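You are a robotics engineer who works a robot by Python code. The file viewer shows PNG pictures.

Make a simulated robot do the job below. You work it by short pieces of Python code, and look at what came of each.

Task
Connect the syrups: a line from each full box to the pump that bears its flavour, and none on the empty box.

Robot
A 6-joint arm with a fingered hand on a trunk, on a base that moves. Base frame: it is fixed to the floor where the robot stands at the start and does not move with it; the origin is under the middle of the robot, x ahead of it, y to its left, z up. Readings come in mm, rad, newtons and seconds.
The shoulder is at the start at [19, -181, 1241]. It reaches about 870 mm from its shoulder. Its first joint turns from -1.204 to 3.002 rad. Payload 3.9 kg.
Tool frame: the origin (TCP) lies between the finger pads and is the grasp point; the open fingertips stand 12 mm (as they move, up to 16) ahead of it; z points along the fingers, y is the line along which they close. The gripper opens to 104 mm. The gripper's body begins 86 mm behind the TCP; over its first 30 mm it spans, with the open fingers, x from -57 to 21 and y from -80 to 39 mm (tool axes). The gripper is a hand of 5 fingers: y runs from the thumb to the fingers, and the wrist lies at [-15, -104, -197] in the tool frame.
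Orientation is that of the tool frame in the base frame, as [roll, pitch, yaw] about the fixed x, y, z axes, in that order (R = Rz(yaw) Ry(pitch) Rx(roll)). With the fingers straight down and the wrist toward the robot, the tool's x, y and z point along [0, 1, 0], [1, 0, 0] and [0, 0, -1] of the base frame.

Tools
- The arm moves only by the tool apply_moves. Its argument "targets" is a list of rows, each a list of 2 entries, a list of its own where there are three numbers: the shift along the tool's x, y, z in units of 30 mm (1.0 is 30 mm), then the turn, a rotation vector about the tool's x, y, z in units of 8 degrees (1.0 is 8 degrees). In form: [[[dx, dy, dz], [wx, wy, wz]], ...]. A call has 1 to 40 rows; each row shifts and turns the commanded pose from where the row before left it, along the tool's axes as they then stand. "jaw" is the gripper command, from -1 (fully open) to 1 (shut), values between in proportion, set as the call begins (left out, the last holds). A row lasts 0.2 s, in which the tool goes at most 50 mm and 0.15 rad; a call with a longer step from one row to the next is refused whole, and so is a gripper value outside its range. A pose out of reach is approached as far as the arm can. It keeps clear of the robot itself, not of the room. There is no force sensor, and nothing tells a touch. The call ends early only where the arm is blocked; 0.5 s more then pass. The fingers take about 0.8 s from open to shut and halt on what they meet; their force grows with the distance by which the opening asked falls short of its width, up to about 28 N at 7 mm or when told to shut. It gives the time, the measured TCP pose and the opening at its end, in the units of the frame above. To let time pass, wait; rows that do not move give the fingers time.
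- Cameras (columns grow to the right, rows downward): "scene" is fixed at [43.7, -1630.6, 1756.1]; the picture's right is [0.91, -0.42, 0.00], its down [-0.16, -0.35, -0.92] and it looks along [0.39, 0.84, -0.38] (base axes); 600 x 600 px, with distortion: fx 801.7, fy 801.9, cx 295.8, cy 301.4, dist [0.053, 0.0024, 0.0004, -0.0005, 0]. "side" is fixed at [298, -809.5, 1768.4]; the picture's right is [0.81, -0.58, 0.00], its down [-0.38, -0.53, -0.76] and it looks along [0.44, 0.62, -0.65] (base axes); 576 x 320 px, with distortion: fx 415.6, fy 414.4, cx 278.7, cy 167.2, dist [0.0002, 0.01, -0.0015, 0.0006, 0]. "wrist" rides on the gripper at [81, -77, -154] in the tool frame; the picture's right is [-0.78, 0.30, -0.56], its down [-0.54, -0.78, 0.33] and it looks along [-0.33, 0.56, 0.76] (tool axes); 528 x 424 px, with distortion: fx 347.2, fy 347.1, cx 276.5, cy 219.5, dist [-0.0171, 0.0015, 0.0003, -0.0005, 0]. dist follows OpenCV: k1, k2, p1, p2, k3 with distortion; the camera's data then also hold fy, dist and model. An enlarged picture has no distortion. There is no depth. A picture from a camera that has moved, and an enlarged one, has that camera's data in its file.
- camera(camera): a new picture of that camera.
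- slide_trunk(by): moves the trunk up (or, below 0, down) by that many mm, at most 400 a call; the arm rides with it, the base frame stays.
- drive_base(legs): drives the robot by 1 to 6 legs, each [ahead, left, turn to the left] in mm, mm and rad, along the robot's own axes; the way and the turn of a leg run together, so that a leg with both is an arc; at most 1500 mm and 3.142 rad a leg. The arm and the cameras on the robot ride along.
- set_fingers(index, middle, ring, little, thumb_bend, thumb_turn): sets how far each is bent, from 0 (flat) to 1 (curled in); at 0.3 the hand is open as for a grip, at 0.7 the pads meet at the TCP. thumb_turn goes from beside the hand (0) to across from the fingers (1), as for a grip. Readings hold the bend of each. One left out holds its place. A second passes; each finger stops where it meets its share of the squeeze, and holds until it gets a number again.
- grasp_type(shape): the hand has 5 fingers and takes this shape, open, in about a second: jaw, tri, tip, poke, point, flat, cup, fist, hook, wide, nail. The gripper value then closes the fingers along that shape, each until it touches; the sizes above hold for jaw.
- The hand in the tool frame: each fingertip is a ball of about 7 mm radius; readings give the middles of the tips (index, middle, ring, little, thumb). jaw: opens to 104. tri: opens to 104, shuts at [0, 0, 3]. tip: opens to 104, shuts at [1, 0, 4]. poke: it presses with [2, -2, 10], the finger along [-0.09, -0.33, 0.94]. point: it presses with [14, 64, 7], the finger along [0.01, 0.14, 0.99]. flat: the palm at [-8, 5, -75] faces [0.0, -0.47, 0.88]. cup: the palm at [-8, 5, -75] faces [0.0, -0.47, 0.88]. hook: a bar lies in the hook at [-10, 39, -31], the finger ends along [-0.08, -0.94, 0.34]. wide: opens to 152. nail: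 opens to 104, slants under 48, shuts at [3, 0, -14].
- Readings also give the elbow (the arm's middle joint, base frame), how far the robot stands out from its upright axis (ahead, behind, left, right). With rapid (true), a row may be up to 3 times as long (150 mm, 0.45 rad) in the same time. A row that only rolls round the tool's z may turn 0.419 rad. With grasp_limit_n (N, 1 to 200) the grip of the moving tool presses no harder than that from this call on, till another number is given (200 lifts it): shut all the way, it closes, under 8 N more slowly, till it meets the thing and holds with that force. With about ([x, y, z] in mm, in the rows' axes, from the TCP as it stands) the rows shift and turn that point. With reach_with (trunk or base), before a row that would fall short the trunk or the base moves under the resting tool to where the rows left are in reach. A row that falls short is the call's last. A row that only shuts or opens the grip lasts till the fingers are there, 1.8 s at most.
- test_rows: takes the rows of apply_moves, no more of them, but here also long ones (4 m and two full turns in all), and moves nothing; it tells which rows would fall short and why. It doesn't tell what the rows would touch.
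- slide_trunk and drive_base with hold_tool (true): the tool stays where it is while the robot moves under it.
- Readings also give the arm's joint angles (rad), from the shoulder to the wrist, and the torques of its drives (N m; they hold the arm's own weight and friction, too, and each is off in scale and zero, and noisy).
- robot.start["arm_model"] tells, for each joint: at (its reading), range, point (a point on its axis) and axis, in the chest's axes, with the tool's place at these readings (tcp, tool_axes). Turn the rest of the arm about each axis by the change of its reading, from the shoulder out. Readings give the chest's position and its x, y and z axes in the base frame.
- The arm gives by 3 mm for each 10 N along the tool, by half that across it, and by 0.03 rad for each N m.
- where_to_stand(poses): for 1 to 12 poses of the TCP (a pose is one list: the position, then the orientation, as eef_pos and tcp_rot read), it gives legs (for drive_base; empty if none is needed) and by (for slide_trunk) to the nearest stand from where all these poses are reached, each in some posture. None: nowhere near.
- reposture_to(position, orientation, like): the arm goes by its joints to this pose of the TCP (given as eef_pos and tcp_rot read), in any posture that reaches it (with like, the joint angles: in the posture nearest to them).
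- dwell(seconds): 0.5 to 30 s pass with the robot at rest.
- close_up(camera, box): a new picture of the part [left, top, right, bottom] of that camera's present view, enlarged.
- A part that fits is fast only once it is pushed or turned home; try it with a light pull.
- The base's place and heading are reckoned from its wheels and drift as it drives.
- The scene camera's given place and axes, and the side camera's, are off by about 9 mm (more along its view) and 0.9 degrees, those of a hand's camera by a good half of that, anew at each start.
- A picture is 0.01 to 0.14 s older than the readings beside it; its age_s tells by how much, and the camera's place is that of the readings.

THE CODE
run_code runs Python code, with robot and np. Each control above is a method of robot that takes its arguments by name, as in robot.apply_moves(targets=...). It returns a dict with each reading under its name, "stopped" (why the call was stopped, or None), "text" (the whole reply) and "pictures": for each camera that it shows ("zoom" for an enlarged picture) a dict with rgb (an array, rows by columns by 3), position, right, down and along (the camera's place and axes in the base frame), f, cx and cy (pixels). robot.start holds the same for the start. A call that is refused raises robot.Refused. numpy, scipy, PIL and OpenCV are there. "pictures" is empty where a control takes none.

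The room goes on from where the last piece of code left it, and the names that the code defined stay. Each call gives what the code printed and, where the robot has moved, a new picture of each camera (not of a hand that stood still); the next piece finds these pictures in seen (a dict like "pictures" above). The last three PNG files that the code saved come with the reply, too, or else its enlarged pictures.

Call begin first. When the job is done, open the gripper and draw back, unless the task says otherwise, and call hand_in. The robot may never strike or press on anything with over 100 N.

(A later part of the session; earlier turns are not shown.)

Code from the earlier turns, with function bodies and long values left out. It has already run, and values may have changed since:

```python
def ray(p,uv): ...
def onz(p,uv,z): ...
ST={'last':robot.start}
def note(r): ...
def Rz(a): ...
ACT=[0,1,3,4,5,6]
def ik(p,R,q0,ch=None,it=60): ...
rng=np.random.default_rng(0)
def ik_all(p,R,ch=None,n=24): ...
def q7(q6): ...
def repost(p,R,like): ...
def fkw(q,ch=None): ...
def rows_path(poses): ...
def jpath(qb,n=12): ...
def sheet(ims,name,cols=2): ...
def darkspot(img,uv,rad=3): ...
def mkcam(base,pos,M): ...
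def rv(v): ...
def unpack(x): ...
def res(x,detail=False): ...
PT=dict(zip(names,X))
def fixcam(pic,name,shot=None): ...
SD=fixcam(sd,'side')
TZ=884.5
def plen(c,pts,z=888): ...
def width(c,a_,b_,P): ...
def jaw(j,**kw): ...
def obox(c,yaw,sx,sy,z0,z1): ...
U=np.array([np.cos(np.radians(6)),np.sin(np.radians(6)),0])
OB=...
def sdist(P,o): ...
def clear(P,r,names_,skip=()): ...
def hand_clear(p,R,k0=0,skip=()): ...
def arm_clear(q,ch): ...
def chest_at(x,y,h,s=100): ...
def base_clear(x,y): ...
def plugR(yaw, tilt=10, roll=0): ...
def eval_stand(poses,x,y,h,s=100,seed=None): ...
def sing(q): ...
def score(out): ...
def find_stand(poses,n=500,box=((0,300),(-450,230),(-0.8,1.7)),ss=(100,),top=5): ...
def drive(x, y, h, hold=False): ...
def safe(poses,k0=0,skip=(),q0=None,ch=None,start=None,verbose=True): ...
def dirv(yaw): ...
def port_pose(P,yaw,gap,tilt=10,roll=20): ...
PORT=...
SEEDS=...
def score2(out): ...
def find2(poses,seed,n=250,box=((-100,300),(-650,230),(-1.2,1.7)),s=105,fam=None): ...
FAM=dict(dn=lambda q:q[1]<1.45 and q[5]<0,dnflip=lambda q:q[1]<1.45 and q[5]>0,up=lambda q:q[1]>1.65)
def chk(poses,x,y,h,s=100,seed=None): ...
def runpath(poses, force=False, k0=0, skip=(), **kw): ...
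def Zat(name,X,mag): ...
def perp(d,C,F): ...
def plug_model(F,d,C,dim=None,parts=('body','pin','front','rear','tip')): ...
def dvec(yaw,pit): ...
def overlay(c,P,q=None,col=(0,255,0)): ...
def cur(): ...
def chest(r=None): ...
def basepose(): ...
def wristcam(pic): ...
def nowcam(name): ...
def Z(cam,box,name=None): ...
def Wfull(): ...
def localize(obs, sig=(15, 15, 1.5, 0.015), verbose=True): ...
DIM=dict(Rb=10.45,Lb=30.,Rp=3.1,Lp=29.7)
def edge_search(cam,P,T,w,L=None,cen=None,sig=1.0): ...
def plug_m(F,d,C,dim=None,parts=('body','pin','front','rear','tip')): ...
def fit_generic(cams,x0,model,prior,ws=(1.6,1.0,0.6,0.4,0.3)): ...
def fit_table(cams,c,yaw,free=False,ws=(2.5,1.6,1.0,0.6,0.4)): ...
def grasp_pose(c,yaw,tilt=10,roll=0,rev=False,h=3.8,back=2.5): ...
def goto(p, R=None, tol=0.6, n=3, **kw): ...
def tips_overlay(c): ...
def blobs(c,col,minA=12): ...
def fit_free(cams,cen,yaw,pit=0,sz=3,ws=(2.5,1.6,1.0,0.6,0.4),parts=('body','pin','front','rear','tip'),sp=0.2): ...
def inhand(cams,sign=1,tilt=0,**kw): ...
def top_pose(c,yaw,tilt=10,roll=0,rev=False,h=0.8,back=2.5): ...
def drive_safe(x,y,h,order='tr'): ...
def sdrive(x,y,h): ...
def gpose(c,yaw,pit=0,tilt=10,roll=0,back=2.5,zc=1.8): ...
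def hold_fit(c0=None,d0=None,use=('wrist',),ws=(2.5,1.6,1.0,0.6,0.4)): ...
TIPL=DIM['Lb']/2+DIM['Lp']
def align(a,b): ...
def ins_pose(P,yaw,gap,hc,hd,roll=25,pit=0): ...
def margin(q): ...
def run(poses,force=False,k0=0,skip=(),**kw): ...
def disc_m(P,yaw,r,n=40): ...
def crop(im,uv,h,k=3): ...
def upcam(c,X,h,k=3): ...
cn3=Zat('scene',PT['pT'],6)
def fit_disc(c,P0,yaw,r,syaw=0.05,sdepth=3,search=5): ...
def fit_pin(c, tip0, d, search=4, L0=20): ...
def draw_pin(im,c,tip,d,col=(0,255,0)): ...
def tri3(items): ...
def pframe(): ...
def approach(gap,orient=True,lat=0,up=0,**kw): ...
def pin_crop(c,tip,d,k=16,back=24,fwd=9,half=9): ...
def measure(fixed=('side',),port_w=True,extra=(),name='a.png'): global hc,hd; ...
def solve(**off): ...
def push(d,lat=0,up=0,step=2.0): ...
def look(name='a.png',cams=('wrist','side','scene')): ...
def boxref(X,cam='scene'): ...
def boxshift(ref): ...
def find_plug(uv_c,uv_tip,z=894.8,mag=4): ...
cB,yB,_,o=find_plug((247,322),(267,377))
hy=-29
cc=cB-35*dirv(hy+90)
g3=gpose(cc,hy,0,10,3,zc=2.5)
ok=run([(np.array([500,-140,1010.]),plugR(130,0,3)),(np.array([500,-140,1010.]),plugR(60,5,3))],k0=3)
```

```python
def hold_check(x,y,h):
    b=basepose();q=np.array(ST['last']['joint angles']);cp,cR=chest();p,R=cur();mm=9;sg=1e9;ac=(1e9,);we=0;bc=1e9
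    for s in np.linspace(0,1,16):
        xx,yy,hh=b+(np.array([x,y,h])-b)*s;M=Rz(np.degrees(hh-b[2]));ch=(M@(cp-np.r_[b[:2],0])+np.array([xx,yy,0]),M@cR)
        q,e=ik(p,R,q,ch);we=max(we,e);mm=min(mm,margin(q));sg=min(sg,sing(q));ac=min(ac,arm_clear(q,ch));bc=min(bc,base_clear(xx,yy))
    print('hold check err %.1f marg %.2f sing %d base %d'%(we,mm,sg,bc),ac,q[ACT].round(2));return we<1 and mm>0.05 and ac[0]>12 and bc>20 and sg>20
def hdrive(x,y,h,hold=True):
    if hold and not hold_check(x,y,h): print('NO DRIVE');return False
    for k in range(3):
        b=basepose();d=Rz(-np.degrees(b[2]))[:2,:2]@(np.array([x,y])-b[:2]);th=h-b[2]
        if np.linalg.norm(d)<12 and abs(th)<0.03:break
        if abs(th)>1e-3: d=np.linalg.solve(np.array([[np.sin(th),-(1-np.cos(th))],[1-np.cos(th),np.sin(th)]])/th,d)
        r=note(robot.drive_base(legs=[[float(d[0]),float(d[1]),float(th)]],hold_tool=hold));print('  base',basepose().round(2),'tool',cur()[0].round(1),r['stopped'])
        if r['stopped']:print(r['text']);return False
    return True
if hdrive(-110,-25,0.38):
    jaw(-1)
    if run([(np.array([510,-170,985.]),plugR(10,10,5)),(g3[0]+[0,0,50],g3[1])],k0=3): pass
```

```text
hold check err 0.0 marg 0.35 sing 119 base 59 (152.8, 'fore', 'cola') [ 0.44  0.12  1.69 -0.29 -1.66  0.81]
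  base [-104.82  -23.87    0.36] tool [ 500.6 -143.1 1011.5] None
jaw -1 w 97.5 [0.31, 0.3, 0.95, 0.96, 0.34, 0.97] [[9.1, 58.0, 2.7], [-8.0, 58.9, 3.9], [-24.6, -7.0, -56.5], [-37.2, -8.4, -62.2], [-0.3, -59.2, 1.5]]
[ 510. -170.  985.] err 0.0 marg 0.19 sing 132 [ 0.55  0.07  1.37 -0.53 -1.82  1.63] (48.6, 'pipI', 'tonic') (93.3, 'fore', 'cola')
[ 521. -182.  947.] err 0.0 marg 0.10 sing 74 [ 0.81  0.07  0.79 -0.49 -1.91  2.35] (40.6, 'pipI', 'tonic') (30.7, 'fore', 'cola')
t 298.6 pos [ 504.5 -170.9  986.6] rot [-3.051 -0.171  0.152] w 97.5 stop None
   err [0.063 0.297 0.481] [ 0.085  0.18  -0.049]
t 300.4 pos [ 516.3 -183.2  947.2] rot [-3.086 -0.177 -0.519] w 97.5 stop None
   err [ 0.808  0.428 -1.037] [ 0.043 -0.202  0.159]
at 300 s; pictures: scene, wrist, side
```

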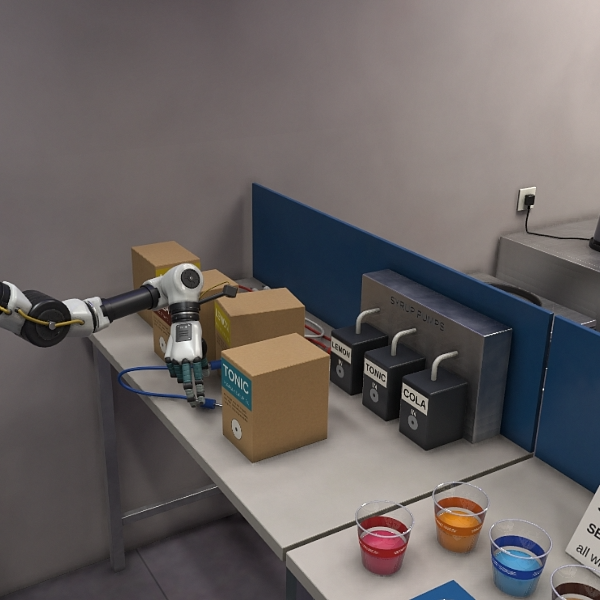

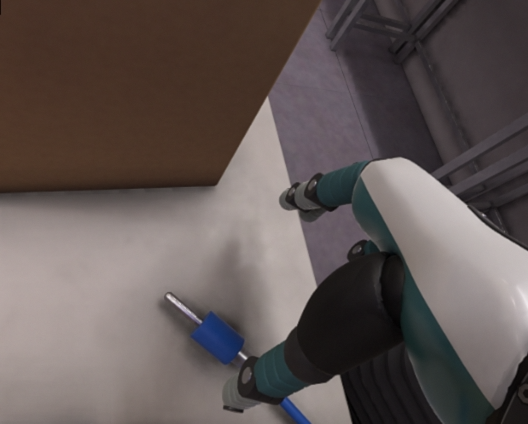

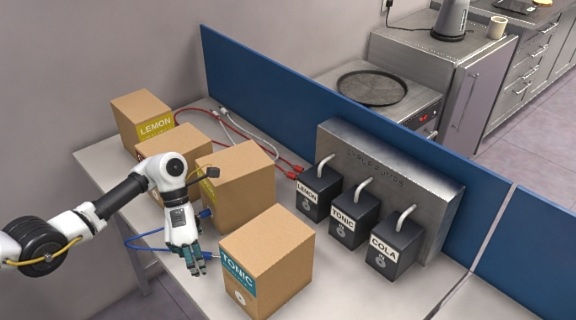

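```python
cf=Wfull()
E=onz(cf,(0,192),TZ)-onz(cf,(217,185),TZ);print('edge yaw',np.degrees(np.arctan2(E[1],E[0])))
localize([(cf,(217,185),PT['TbFL']),(cf,(0,192),PT['TbFL']+np.linalg.norm(E)*dirv(7.1))])
cB2,yB2,_,o=find_plug((218,337),(167,294))
cs_,ys_,_,o2=fit_free([Zat('scene',cB,6),Zat('side',cB,6)],cB2,yB2,0,sz=0.3,sp=0.02)
sheet(o+o2,'a.png',3);p,R=cur();print(p,R.T@(cB2-p))
```

```text
edge yaw 6.475257298939779
loc shift [0.7 3.  0.1] yaw 0.43 res mm [ 0.1 -0.3 -0.1  0.2]
centre [ 542.2 -156.1  894.8] yaw -43.1 pitch -0.7 inl [0.71]
centre [ 539.4 -156.8  894. ] yaw -42.6 pitch 0.2 inl [0.79, 0.78]
[ 522.653 -178.885  946.203] [ -3.113 -26.459  53.237]
at 304 s; pictures: a.png
```

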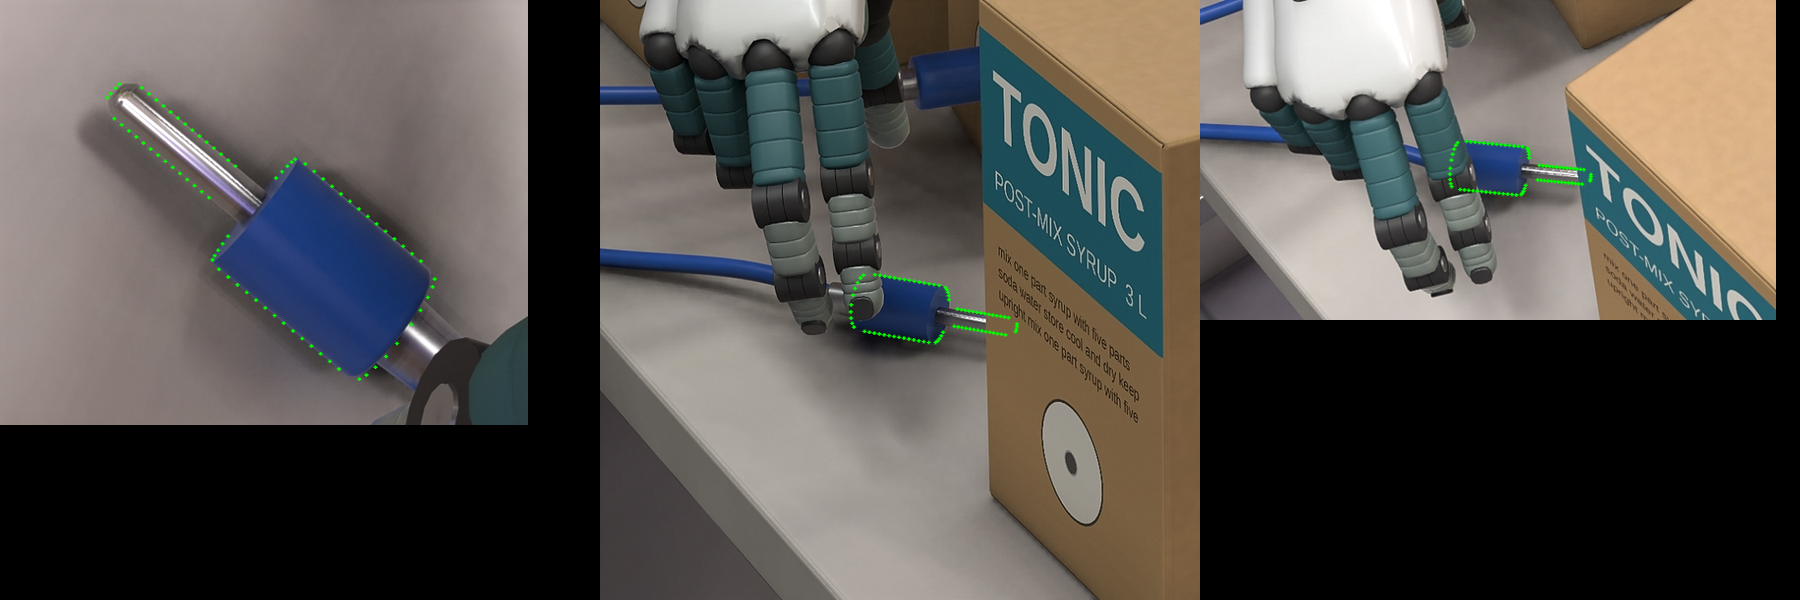

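```python
cc=cB2-33*dirv(hy+90);g3=gpose(cc,hy,0,10,2,zc=4.5);print(g3[0],hand_clear(*g3,3,('table',)))
if run([(g3[0]+[0,0,15],g3[1]),g3],k0=3,skip=('table',),step=10):
    for j in (-0.6,-0.25,0.05,0.25): jaw(j)
    p,R=cur();sheet([Zat('wrist',p,2.5)['rgb'],Zat('scene',p,6)['rgb'],Zat('side',p,6)['rgb']],'a.png',3)
```

```text
[ 523.215 -183.512  899.207] (10.8, 'cam', 'lemon')
[ 523. -184.  914.] err 0.0 marg 0.15 sing 57 [ 0.83  0.07  0.64 -0.48 -1.81  2.41] (16.9, 'cam', 'lemon') (18.2, 'fore', 'cola')
[ 523. -184.  899.] err 0.0 marg 0.22 sing 50 [ 0.84  0.07  0.56 -0.48 -1.76  2.44] (10.8, 'cam', 'lemon') (18.0, 'fore', 'cola')
t 307.9 pos [ 516.9 -188.   916. ] rot [-3.105 -0.176 -0.523] w 97.5 stop None
   err [ 0.102 -0.164  0.796] [ 0.012 -0.11   0.173]
t 308.8 pos [ 516.3 -189.1  900.1] rot [-3.105 -0.172 -0.532] w 97.5 stop None
   err [-0.483 -1.272 -0.104] [ 0.125  0.089 -0.343]
jaw -0.6 w 83.6 [0.36, 0.39, 0.95, 0.97, 0.4, 0.99] [[8.8, 48.0, 6.2], [-8.4, 47.2, 3.9], [-24.6, -7.0, -56.5], [-36.2, -7.3, -63.2], [0.2, -46.3, 3.2]]
jaw -0.25 w 64.1 [0.45, 0.45, 0.95, 0.96, 0.46, 0.99] [[8.2, 38.0, 3.8], [-9.0, 39.4, 4.1], [-25.0, -7.4, -55.7], [-35.8, -7.8, -61.9], [0.0, -39.8, 3.2]]
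jaw 0.05 w 49.1 [0.51, 0.51, 0.95, 0.96, 0.51, 1.0] [[8.3, 31.7, 4.6], [-9.0, 31.2, 4.3], [-25.0, -7.4, -55.7], [-35.8, -7.8, -61.9], [-0.1, -32.3, 3.3]]
jaw 0.25 w 32.1 [0.61, 0.62, 0.97, 0.98, 0.61, 1.0] [[7.7, 19.9, 3.1], [-9.1, 18.5, 1.1], [-25.5, -7.1, -59.3], [-36.4, -8.1, -64.5], [2.0, -12.3, -0.1]]
at 314 s; pictures: scene, wrist, side, a.png
```

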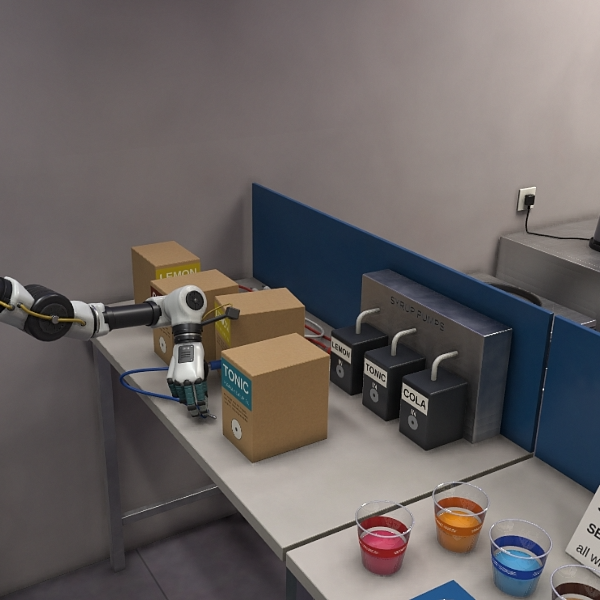

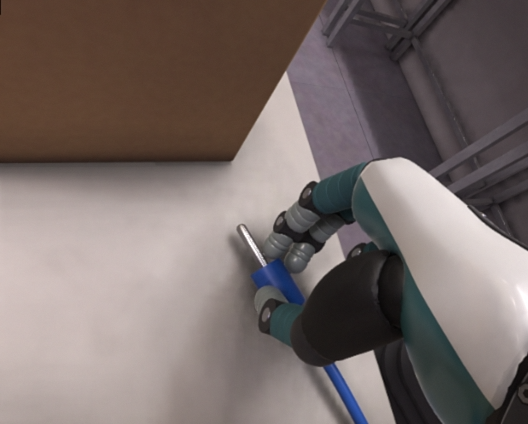

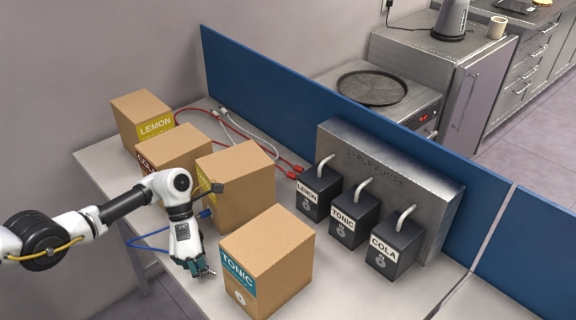

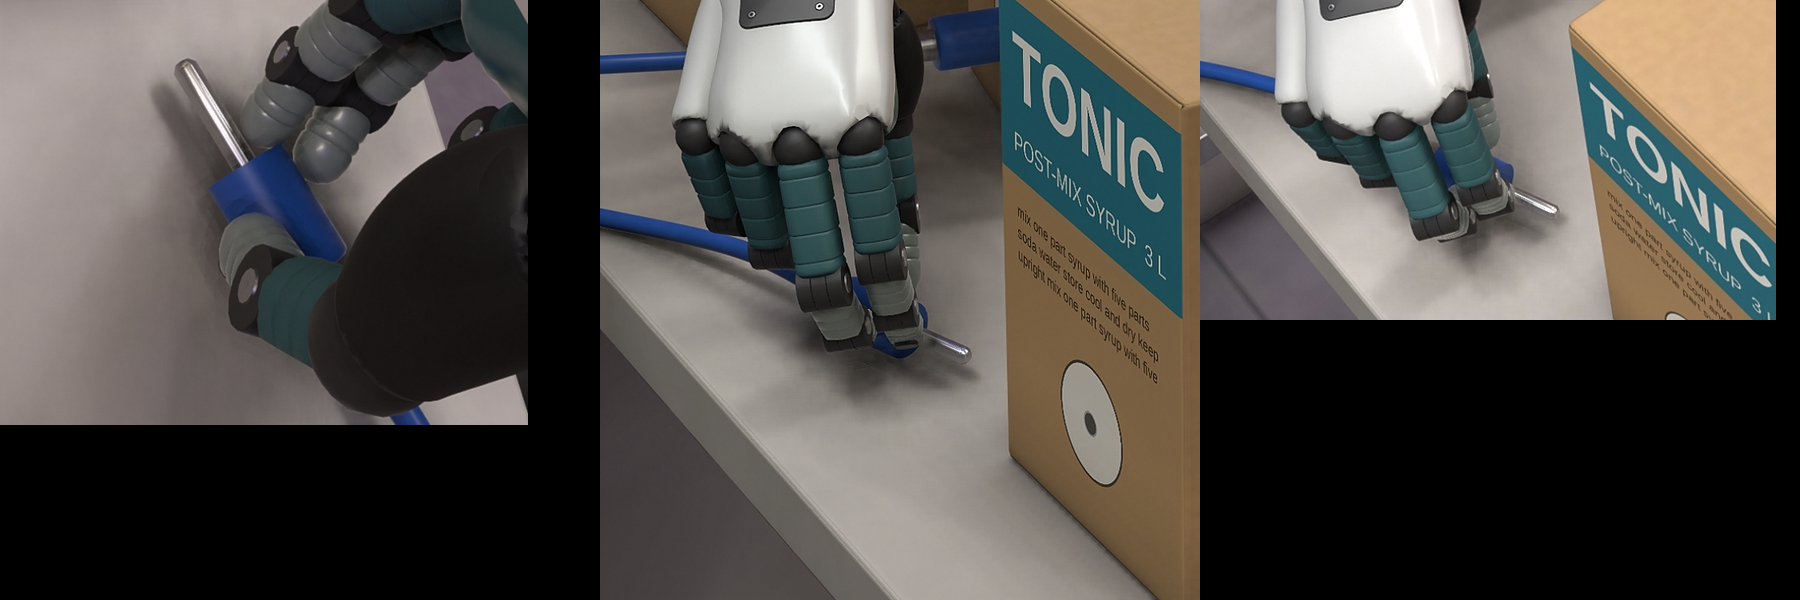

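```python
jaw(0.15)
cB3,yB3,_,o=find_plug((276,283),(240,226),mag=3);sheet(o,'a.png',1);p,R=cur();print(p,R.T@(cB3-p),ST['last']['fingertips'])
```

```text
jaw 0.15 w 42.9 [0.53, 0.53, 0.95, 0.96, 0.53, 1.0] [[8.9, 28.7, 3.5], [-9.0, 28.6, 3.8], [-24.9, -7.6, -56.0], [-35.7, -7.6, -61.3], [-0.2, -29.6, 3.0]]
centre [ 514.6 -186.2  894.7] yaw -48.3 pitch 0.0 inl [0.33]
[ 522.732 -184.785  899.003] [-7.041  5.352  2.968] [[8.9, 28.7, 3.5], [-9.0, 28.6, 3.8], [-24.9, -7.6, -56.0], [-35.7, -7.6, -61.3], [-0.2, -29.6, 3.0]]
at 315 s; pictures: scene, wrist, side, a.png
```

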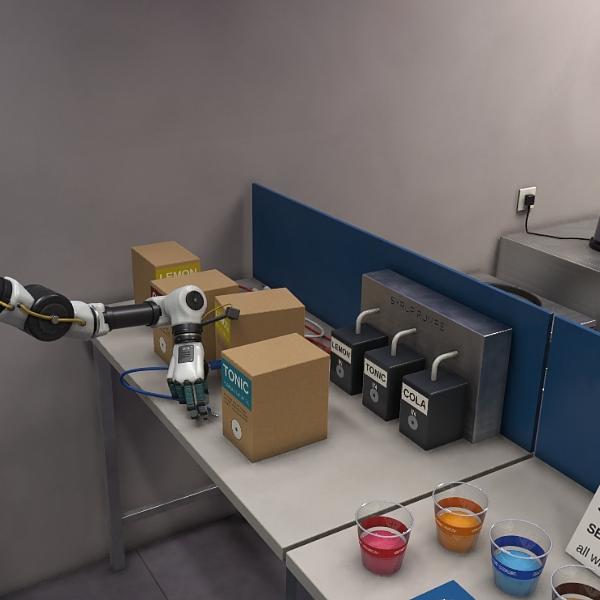

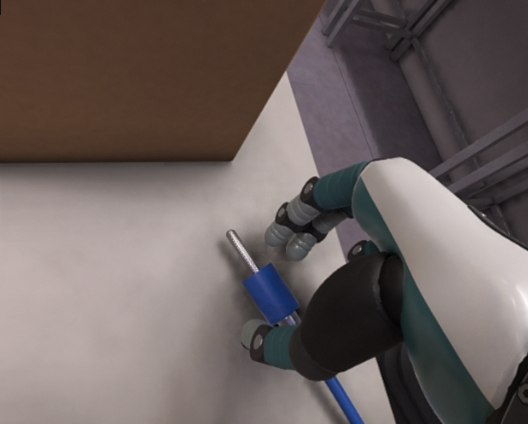

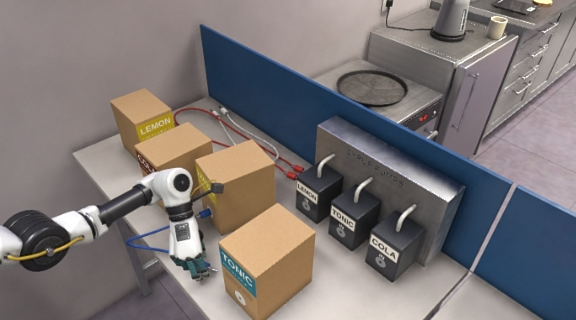

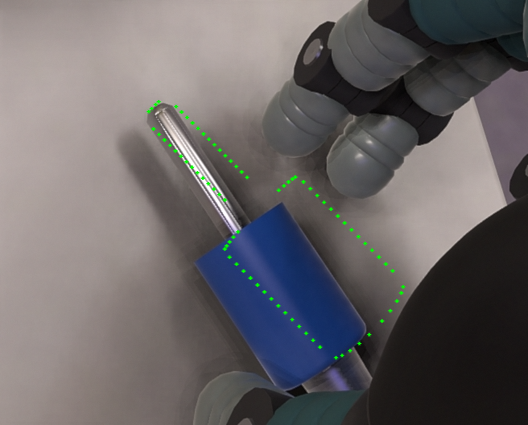

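```python
cB3,yB3,_,o=find_plug((271,294),(230,231),mag=3);sheet(o,'a.png',1)
for hy in (-38,-44):
    g=gpose(cB3,hy,0,8,5,back=2,zc=3);print(hy,g[0]);safe([g],3,('table',))
```

```text
centre [ 522.5 -180.9  894.6] yaw -60.9 pitch 0.0 inl [0.89]
-38 [ 520.419 -179.65   897.534]
[ 520. -180.  898.] err 0.0 marg 0.24 sing 36 [ 0.91  0.09  0.46 -0.36 -1.77  2.58] (18.5, 'wrist', 'lemon') (20.9, 'fore', 'cola')
-44 [ 520.565 -179.441  897.534]
[ 521. -179.  898.] err 0.0 marg 0.20 sing 11 [ 1.03  0.09  0.23 -0.32 -1.7   2.7 ] (9.3, 'wrist', 'lemon') (19.8, 'fore', 'cola')
at 315 s; pictures: a.png
```

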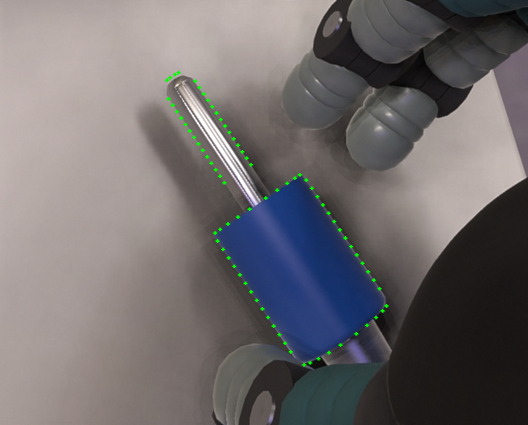

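```python
g=gpose(cB3,-39,0,8,4,back=3.2,zc=2.0)
if run([g],k0=3,skip=('table',),step=4,astep=0.05):
    jaw(1.0,grasp_limit_n=16);note(robot.dwell(seconds=0.8))
    goto(cur()[0]+[0,0,12],step=5,n=1);print(ST['last']['fingertips'])
    p,R=cur();sheet([Zat('wrist',p,3)['rgb'],Zat('scene',p,6)['rgb'],Zat('side',p,6)['rgb']],'a.png',3)
```

```text
[ 520. -179.  897.] err 0.0 marg 0.25 sing 26 [ 0.96  0.09  0.37 -0.37 -1.74  2.61] (14.8, 'wrist', 'lemon') (19.3, 'fore', 'cola')
t 316.0 pos [ 515.3 -182.5  898.1] rot [-3.079 -0.149 -0.702] w 42.8 stop None
   err [1.95  0.654 0.552] [-0.7   -0.144  0.05 ]
jaw 1.0 w 17.9 [0.63, 0.68, 0.95, 0.96, 0.58, 1.0] [[9.5, 14.7, 4.3], [-8.9, 9.2, 3.7], [-24.9, -7.6, -56.0], [-35.7, -7.6, -61.3], [0.9, -22.8, 3.3]]
goto 1 at [ 520.8 -178.4  907.6] err [-0.7 -0.  -1.8] [ 0.5 -0.1  0.1] w 13.4 None
[[9.2, 11.7, 4.2], [-9.3, 8.5, 4.2], [-26.0, -5.0, -65.3], [-37.6, -6.8, -69.7], [0.1, -20.2, 3.3]]
at 319 s; pictures: scene, wrist, side, a.png
```

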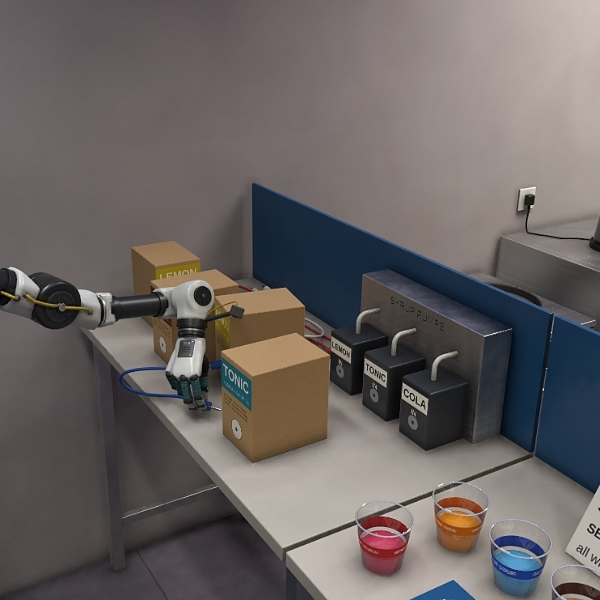

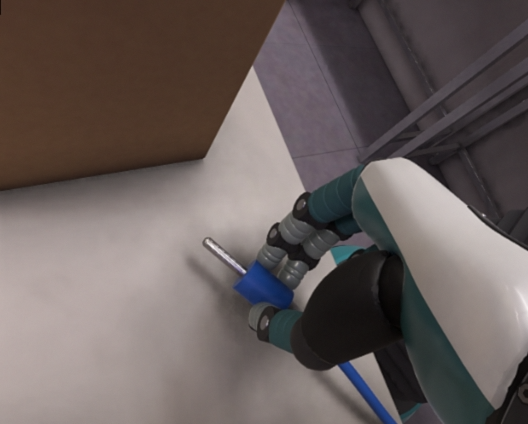

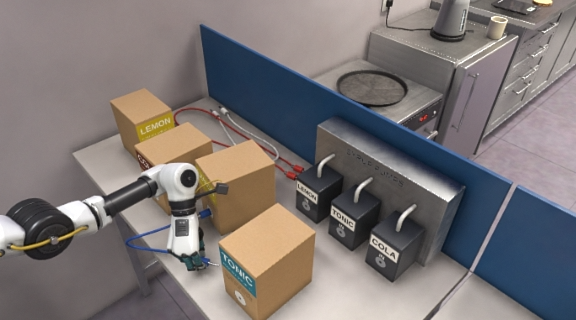

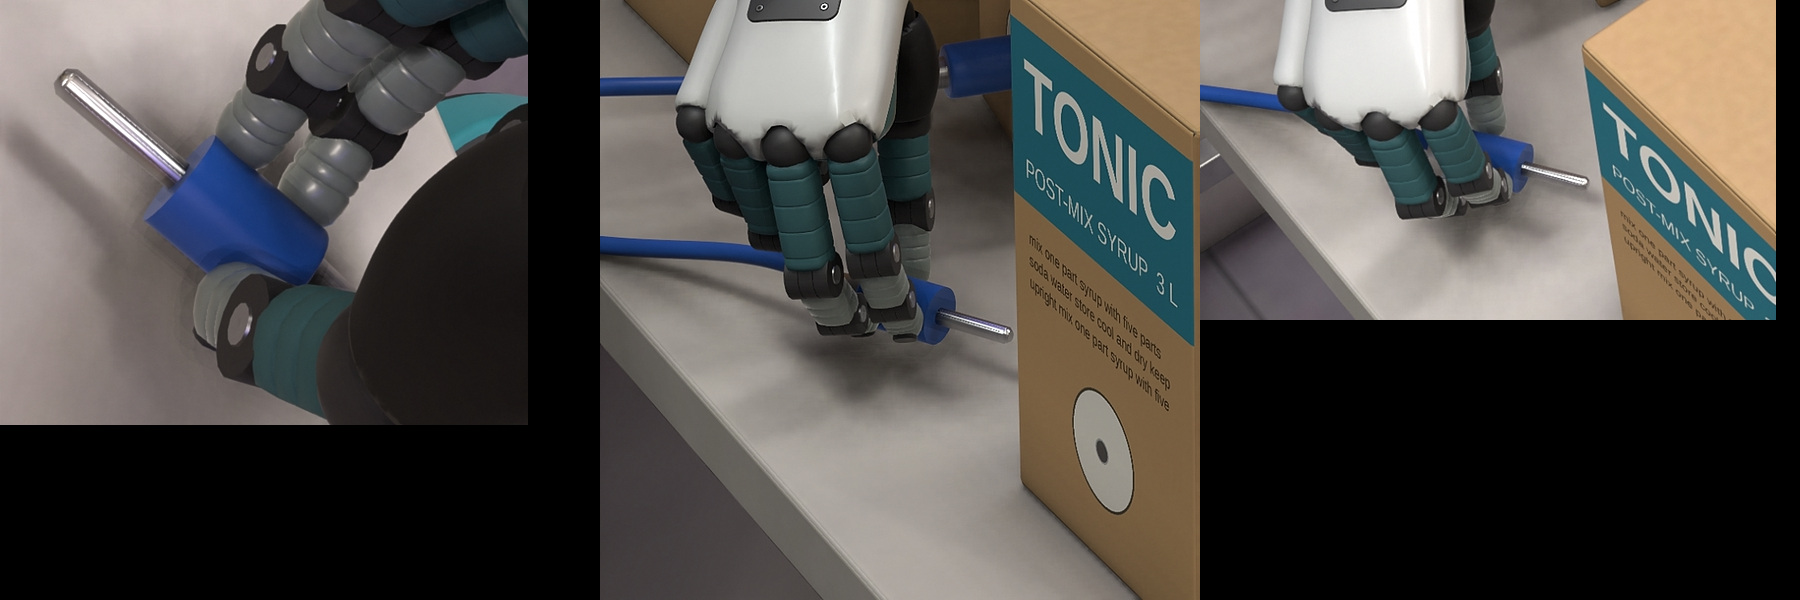

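```python
hc,hd,o=hold_fit(np.array([3.5,-4,2.5]),np.array([0.97,0.19,0.14]),ws=(4,2.5,1.6,1,0.6,0.4));sheet(o,'a.png',1)
def onface(c,uv,P,yaw):
    o_,v=ray(c,uv);n=dirv(yaw);X=o_+v*((P-o_)@n)/(v@n);return np.array([(X-P)@dirv(yaw+90),X[2]-P[2]]).round(1)
Pp={}
for n,P0 in dict(pL=[843,-192,927],pT=[856,-321.7,927],pC=[869,-451,927]).items():
    it=[]
    for cam in ('scene','side'):
        c=Zat(cam,P0,6);P,_,fr=fit_disc(c,P0,6,15.05,sdepth=0.1);it.append((c,P))
    Pp[n]=tri3(it)[0];print(n,Pp[n].round(2),[i[1].round(2) for i in it])
print([onface(cn3,uv,Pp['pT'],6) for uv in [(251,40),(397,140),(237,352),(380,455)]])
```

```text
centre [ 523.3 -176.9  900.8] yaw -55.2 pitch -7.6 inl [0.74]
  in tool: centre [-0.  -2.2  7. ] tilt 15.1 side 16.7 tip [41.1 10.5 18.1]
pL [ 843.09 -191.92  926.13] [array([ 842.67, -192.08,  926.15]), array([ 843.11, -192.33,  926.68])]
pT [ 856.6  -321.39  926.48] [array([ 856.17, -321.69,  926.61]), array([ 856.48, -321.74,  927.06])]
pC [ 869.96 -450.71  927.01] [array([ 869.5 , -451.05,  927.19]), array([ 869.83, -450.97,  927.58])]
[array([41.2, 84.4]), array([-44.5,  82.3]), array([ 40.1, -41.2]), array([-46.1, -40.3])]
at 319 s; pictures: a.png
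```

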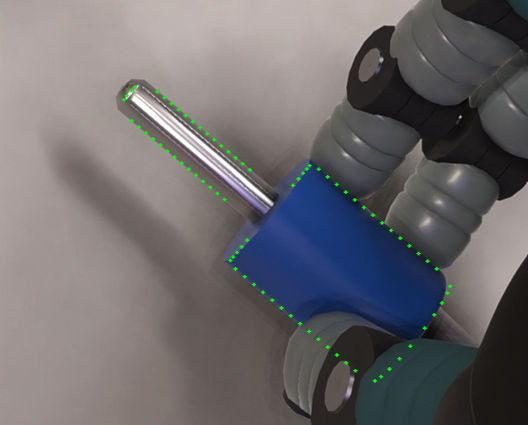

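```python
import io,contextlib
def hold_fit(c0=None,d0=None,use=('wrist',),ws=(2.5,1.6,1.0,0.6,0.4),multi=6):
    p,R=cur();c0=np.array([2.3,0,2.]) if c0 is None else c0;d0=np.array([0.985,0,0.174]) if d0 is None else d0
    cams=[Zat(n,p+R@(c0+14*d0),3.6 if n=='wrist' else 6) for n in use];best=None
    model=lambda x,c:plug_m(x[:3],dvec(x[3],x[4]),c['position'])
    for k in range(multi):
        cc=c0+(rng.normal(size=3)*[1.5,1.2,0.8] if k else 0);dd=d0+(rng.normal(size=3)*0.05 if k else 0);dd=R@dd/np.linalg.norm(dd)
        x0=np.r_[p+R@cc+DIM['Lb']/2*dd,np.arctan2(dd[1],dd[0]),np.arcsin(dd[2])]
        x,s_,E,fr=fit_generic(cams,x0,model,lambda x:(x-x0)/np.r_[4,4,4,0.2,0.2],ws)
        if best is None or sum(fr)>best[0]:best=(sum(fr),x,fr)
    x=best[1];dw=dvec(x[3],x[4]);dd=R.T@dw;cc=R.T@(x[:3]-DIM['Lb']/2*dw-p)
    print('  in tool: centre',cc.round(1),'tilt %.1f side %.1f'%(np.degrees(np.arctan2(dd[2],dd[0])),np.degrees(np.arcsin(dd[1]))),'tip',(cc+TIPL*dd).round(1),'inl',best[2])
    return cc,dd,[overlay(c,model(x,c)[0]) for c in cams]
hc,hd,o=hold_fit(np.array([3.5,-4,2.5]),np.array([0.97,0.19,0.14]),use=('wrist','scene','side'));sheet(o,'a.png',3)
for n in Pp:
    c=Pp[n]*[1,1,0];OB[n]=obox(c+50*U,6,100,90,TZ,1011);OB[n+'pipe']=obox(c+68*U,6,64,14,1010,1065);PORT[n]=(Pp[n],6)
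for roll in (20,25,30,35):
    print(roll,[hand_clear(*ins_pose(Pp['pL'],6,g,hc,hd,roll),3) for g in (22,-29.7)],hand_clear(*ins_pose(Pp['pL'],6,-29.7,hc,hd,roll),0))
```

```text
in tool: centre [ 1.7 -3.   5.1] tilt 7.3 side 13.2 tip [44.6  7.2 10.6] inl [0.84, 0.72, 0.62]
20 [(5.1, 'palm4', 'tonic'), (-2.4, 'pipI', 'pL')] (-3.6, 'ti', 'pL')
25 [(2.1, 'palm4', 'tonic'), (-1.5, 'pipI', 'pL')] (-3.6, 'ti', 'pL')
30 [(-4.2, 'neck2', 'tonic'), (-1.1, 'pipI', 'pL')] (-3.6, 'ti', 'pL')
35 [(-10.6, 'neck2', 'tonic'), (-1.0, 'pipI', 'pL')] (-3.6, 'ti', 'pL')
at 319 s; pictures: a.png
```

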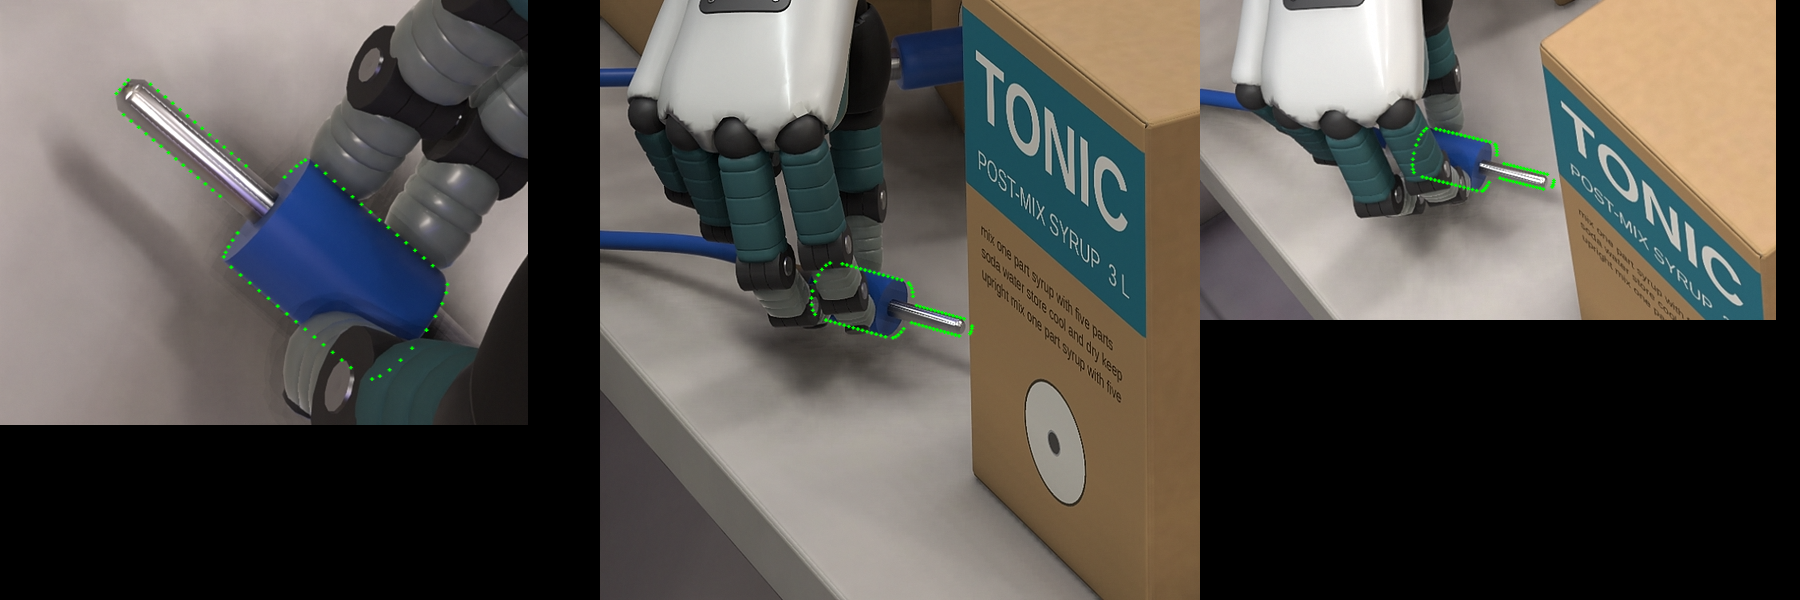

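```python
if run([(np.array([530,-165,950.]),plugR(-15,10,6)),(np.array([530,-130,1020.]),plugR(15,18,8))],k0=3,step=10,astep=0.07):
    top=[(np.array([550,-80,1110.]),plugR(25,25,5)),(np.array([690,-45,1110.]),plugR(20,15,0)),(np.array([690,-45,1086.]),plugR(20,10,0))]
    rs=find2(top,SEEDS['dn'],fam=FAM['dn'],s=100,n=250,box=((-110,100),(-100,180),(0,0.8)))
```

```text
[ 530. -165.  950.] err 0.0 marg 0.15 sing 49 [ 0.73  0.06  0.96 -0.5  -1.85  2.13] (24.7, 'cam', 'lemon') (19.4, 'fore', 'cola')
[ 530. -130. 1020.] err 0.0 marg 0.16 sing 101 [ 0.58  0.03  1.45 -0.52 -1.76  1.62] (52.5, 'cam', 'lemon') (43.3, 'fore', 'cola')
t 320.8 pos [ 522.1 -170.2  951.3] rot [-3.034 -0.167 -0.295] w 13.4 stop None
   err [-1.724 -0.808  0.303] [ 0.173  0.342 -0.059]
t 322.8 pos [ 523.7 -133.5 1022.9] rot [-3.    -0.309  0.203] w 13.2 stop None
   err [-0.62   0.91   1.903] [-0.297  0.052 -0.095]
   [  0.84 -97.42 175.59   0.48 100.  ]
       [ 0.22  0.89  1.91  0.3  -1.76  1.85] (175.7, 'fore', 'cola') 50
       [ 1.    0.41  0.83 -0.38 -1.51  1.44] (123.8, 'fore', 'cola') 72
       [ 1.07  0.38  0.64 -0.42 -1.46  1.43] (114.8, 'fore', 'cola') 54
at 323 s; pictures: scene, wrist, side
```

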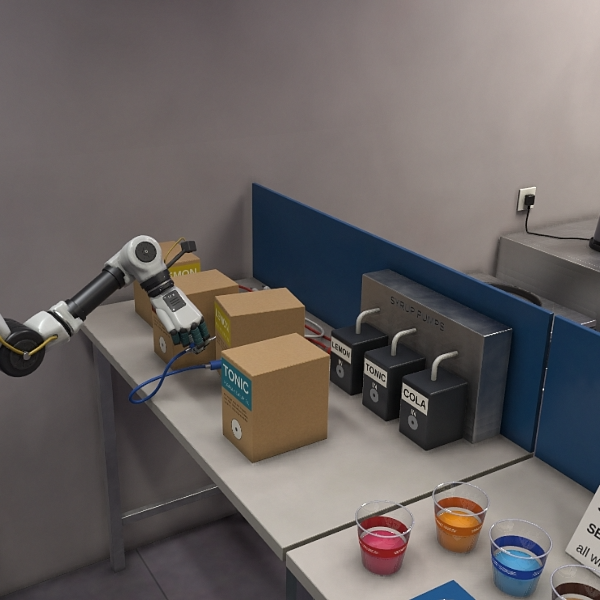

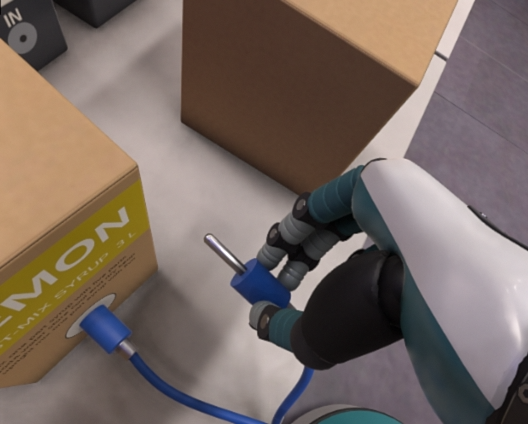

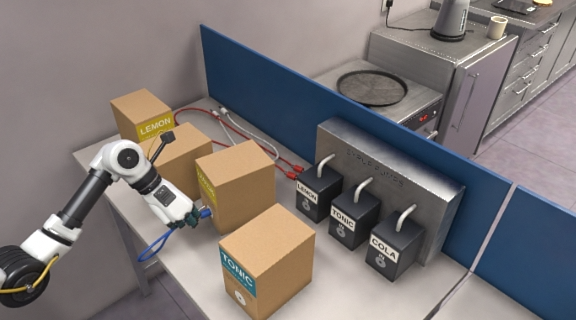

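```python
if run([(np.array([560,-150,1060.]),plugR(25,22,5))],k0=3,step=12) and hdrive(-50,120,0.4):
    run([(np.array([570,-100,1112.]),plugR(25,25,3)),(np.array([690,-50,1112.]),plugR(22,15,0))],k0=3,step=12,astep=0.07)
    p,R=cur();sheet([Zat('wrist',p,2)['rgb'],Zat('scene',p,5)['rgb'],Zat('side',p,5)['rgb']],'a.png',3)
```

```text
[ 560. -150. 1060.] err 0.0 marg 0.26 sing 138 [ 0.61  0.12  1.5  -0.43 -1.69  1.46] (58.0, 'pipM', 'tonic') (122.3, 'fore', 'cola')
t 324.2 pos [ 554.5 -155.2 1058.2] rot [-3.045 -0.38   0.391] w 0.0 stop None
   err [ 0.47  -0.371 -2.797] [0.068 0.181 0.248]
hold check err 0.0 marg 0.24 sing 68 base 92 (143.4, 'fore', 'cola') [ 0.19  0.72  1.9   0.16 -1.73  1.72]
  base [-51.21 117.48   0.41] tool [ 560.5 -152.2 1058. ] None
[ 570. -100. 1112.] err 0.0 marg 0.13 sing 71 [ 0.41  0.48  1.9  -0.11 -1.87  1.54] (57.5, 'pipI', 'lemon') (150.9, 'fore', 'cola')
[ 690.  -50. 1112.] err 0.0 marg 0.15 sing 98 [ 0.93  0.22  1.05 -0.47 -1.64  1.4 ] (46.9, 'pipR', 'lemon') (106.3, 'el', 'cola')
t 330.0 pos [ 563.6 -104.9 1113.9] rot [-3.081 -0.43   0.401] w 0.0 stop None
   err [-1.111  0.047  0.903] [0.004 0.358 0.216]
t 332.8 pos [ 686.7  -55.5 1113. ] rot [-3.138 -0.265  0.362] w 0.0 stop None
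   err [1.31  1.107 0.003] [ 0.253 -0.097 -0.431]
at 333 s; pictures: scene, wrist, side, a.png
```

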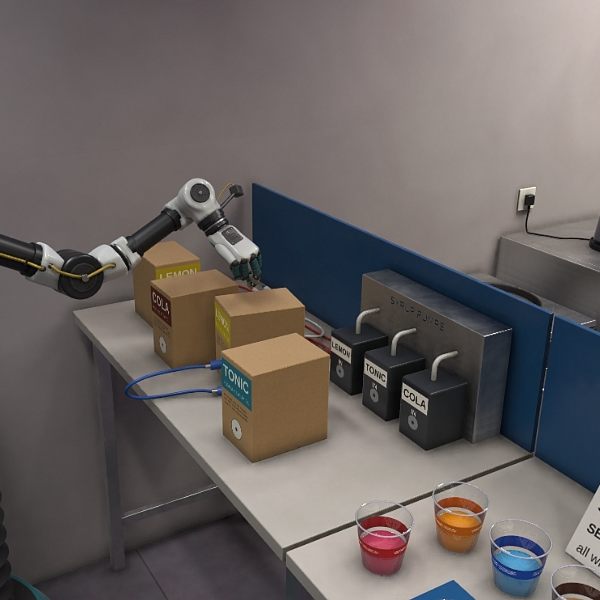

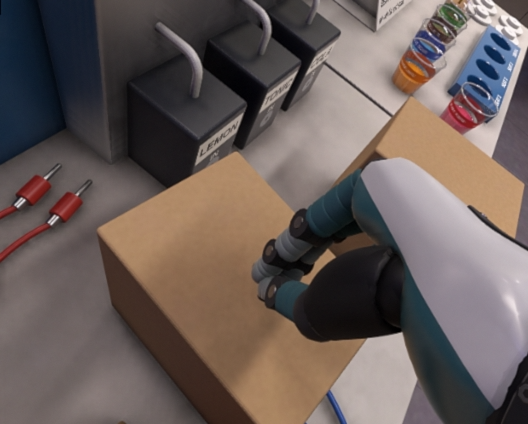

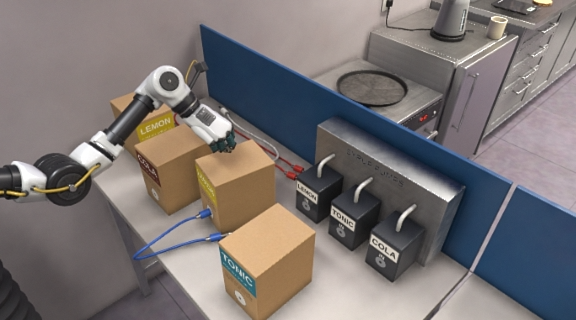

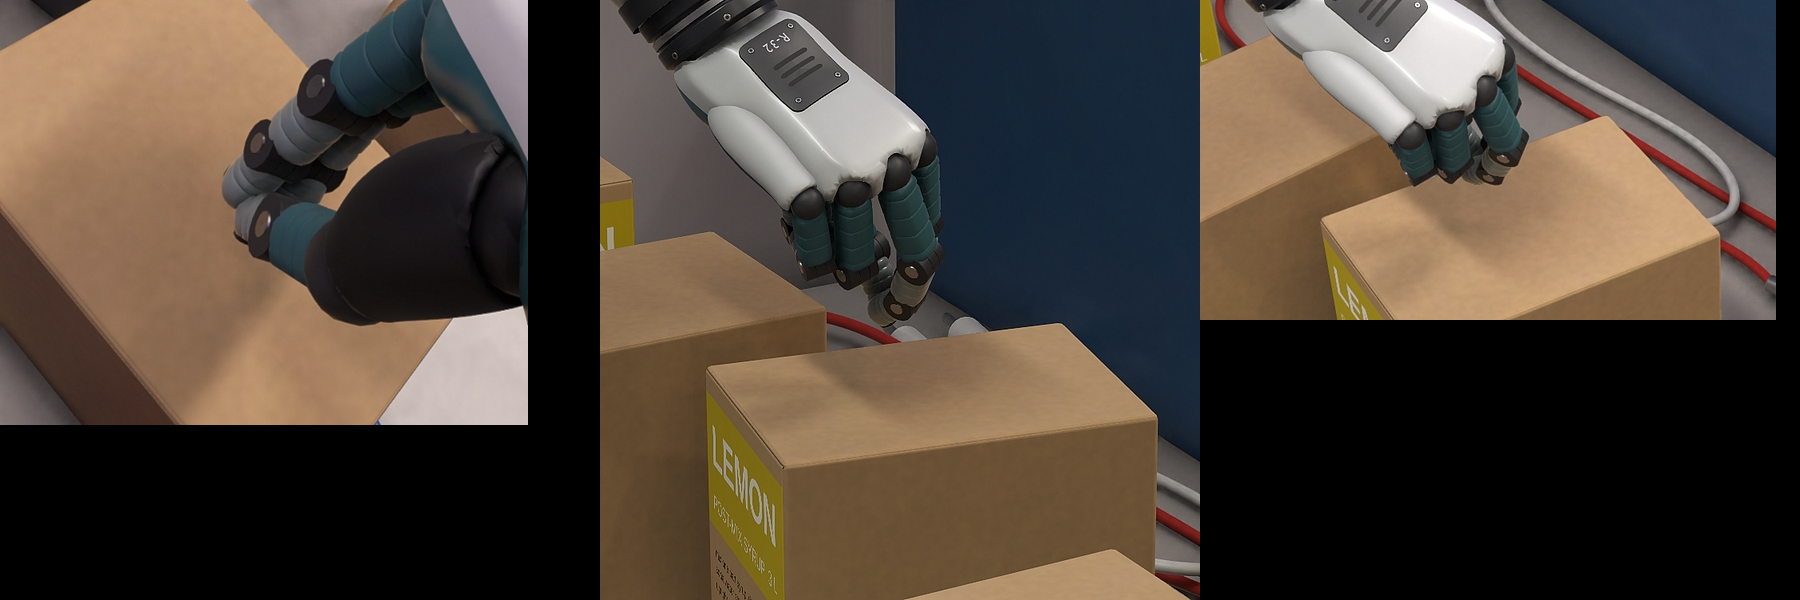

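```python
jaw(0.25)
if run([(np.array([560,-120,1115.]),plugR(50,15,0)),(np.array([510,-140,1020.]),plugR(60,5,3))],k0=0):
    pass
```

```text
jaw 0.25 w 37.4 [0.55, 0.54, 0.95, 0.96, 0.55, 1.0] [[9.1, 26.6, 3.2], [-8.3, 27.1, 3.7], [-24.8, -6.8, -55.1], [-36.6, -8.4, -62.0], [-0.3, -27.1, 2.9]]
[ 560. -120. 1115.] err 0.0 marg 0.20 sing 55 [ 0.28  0.77  2.    0.3  -1.76  1.3 ] (29.9, 'tm', 'lemon') (107.9, 'el', 'cola')
[ 510. -140. 1020.] err 0.0 marg 0.28 sing 48 [-0.03  0.87  2.04  0.37 -1.57  1.25] (41.2, 'pipI', 'lemon') (170.5, 'fore', 'cola')
t 336.3 pos [ 555.  -125.2 1115.6] rot [ 3.137 -0.257  0.861] w 37.7 stop None
   err [ 0.565 -0.367 -0.397] [-0.374 -0.018  0.039]
t 338.3 pos [ 504.5 -144.4 1021.3] rot [-3.092 -0.09   1.03 ] w 37.7 stop None
   err [ 0.329 -0.248  0.303] [ 0.056 -0.229  0.037]
at 338 s; pictures: scene, wrist, side
```

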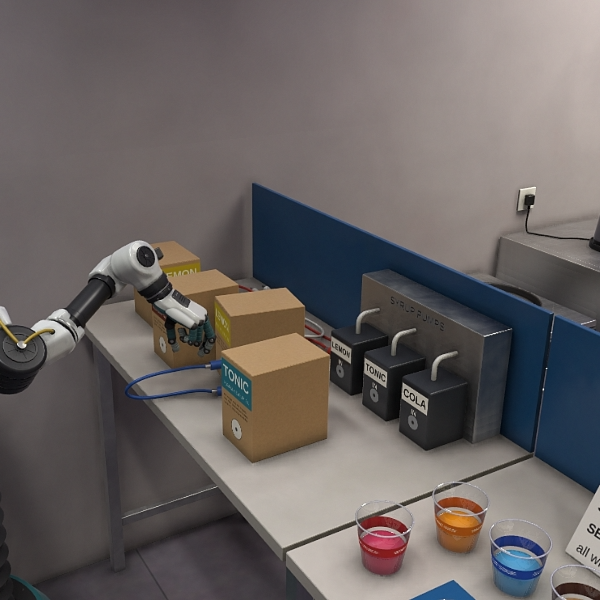

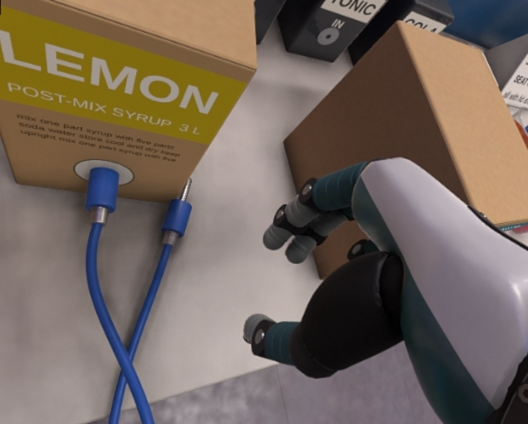

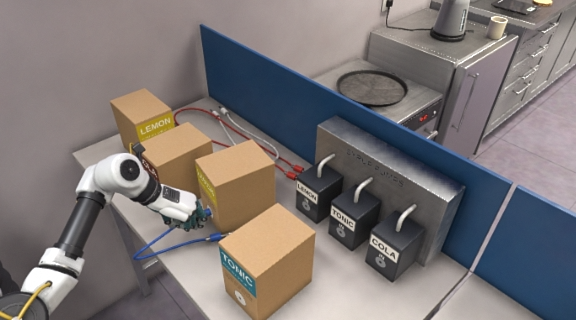

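```python
cf=Wfull()
localize([(cf,darkspot(cf['rgb'],(327,37),2),Pp['pT']),(cf,(284,144),PT['TbBL']),(cf,(398,20),PT['TtBL']),(cf,(257,68),PT['LtFR'])])
cB,yB,_,o=find_plug((177,217),(191,179));sheet(o,'a.png',1)
cf=Wfull()
for a,b in [((165,258),(211,239.5)),((150,305),(196,241)),((127,365),(175,247))]: print(onz(cf,a,890),onz(SD,b,890))
print('A leg',[onz(cf,uv,925).round() for uv in [(96,230),(92,270),(105,320),(130,375)]])
for s_ in (38,45,52):
    q_=cB-s_*dirv(yB);print(s_,q_,[hand_clear(*grasp_pose(q_,yB,0,r_,True,h=0),3,('table',)) for r_ in (0,4,8)])
```

```text
loc shift [ 0.   3.9 -0.9] yaw 0.03 res mm [-0.1 -0.1 -0.5 -2.5  1.2  1.8 -0.9  0.5]
centre [ 593.8 -115.5  894.7] yaw -18.1 pitch 0.1 inl [0.76]
[ 558.393 -105.448  890.   ] [ 578.356 -114.254  890.   ]
[519.125 -92.346 890.   ] [542.966 -95.181 890.   ]
[475.726 -74.947 890.   ] [488.128 -80.905 890.   ]
A leg [array([571., -50., 925.]), array([542., -48., 925.]), array([507., -57., 925.]), array([470., -73., 925.])]
38 [ 557.638 -103.72   894.66 ] [(-7.8, 'mcpL', 'lemon'), (-9.0, 'mcpL', 'lemon'), (-10.1, 'mcpL', 'lemon')]
45 [ 550.986 -101.543  894.66 ] [(-1.0, 'mcpL', 'lemon'), (-2.2, 'mcpL', 'lemon'), (-3.4, 'mcpL', 'lemon')]
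52 [544.333 -99.365 894.66 ] [(5.8, 'mcpL', 'lemon'), (4.6, 'mcpL', 'lemon'), (3.4, 'mcpL', 'lemon')]
at 338 s; pictures: a.png
```

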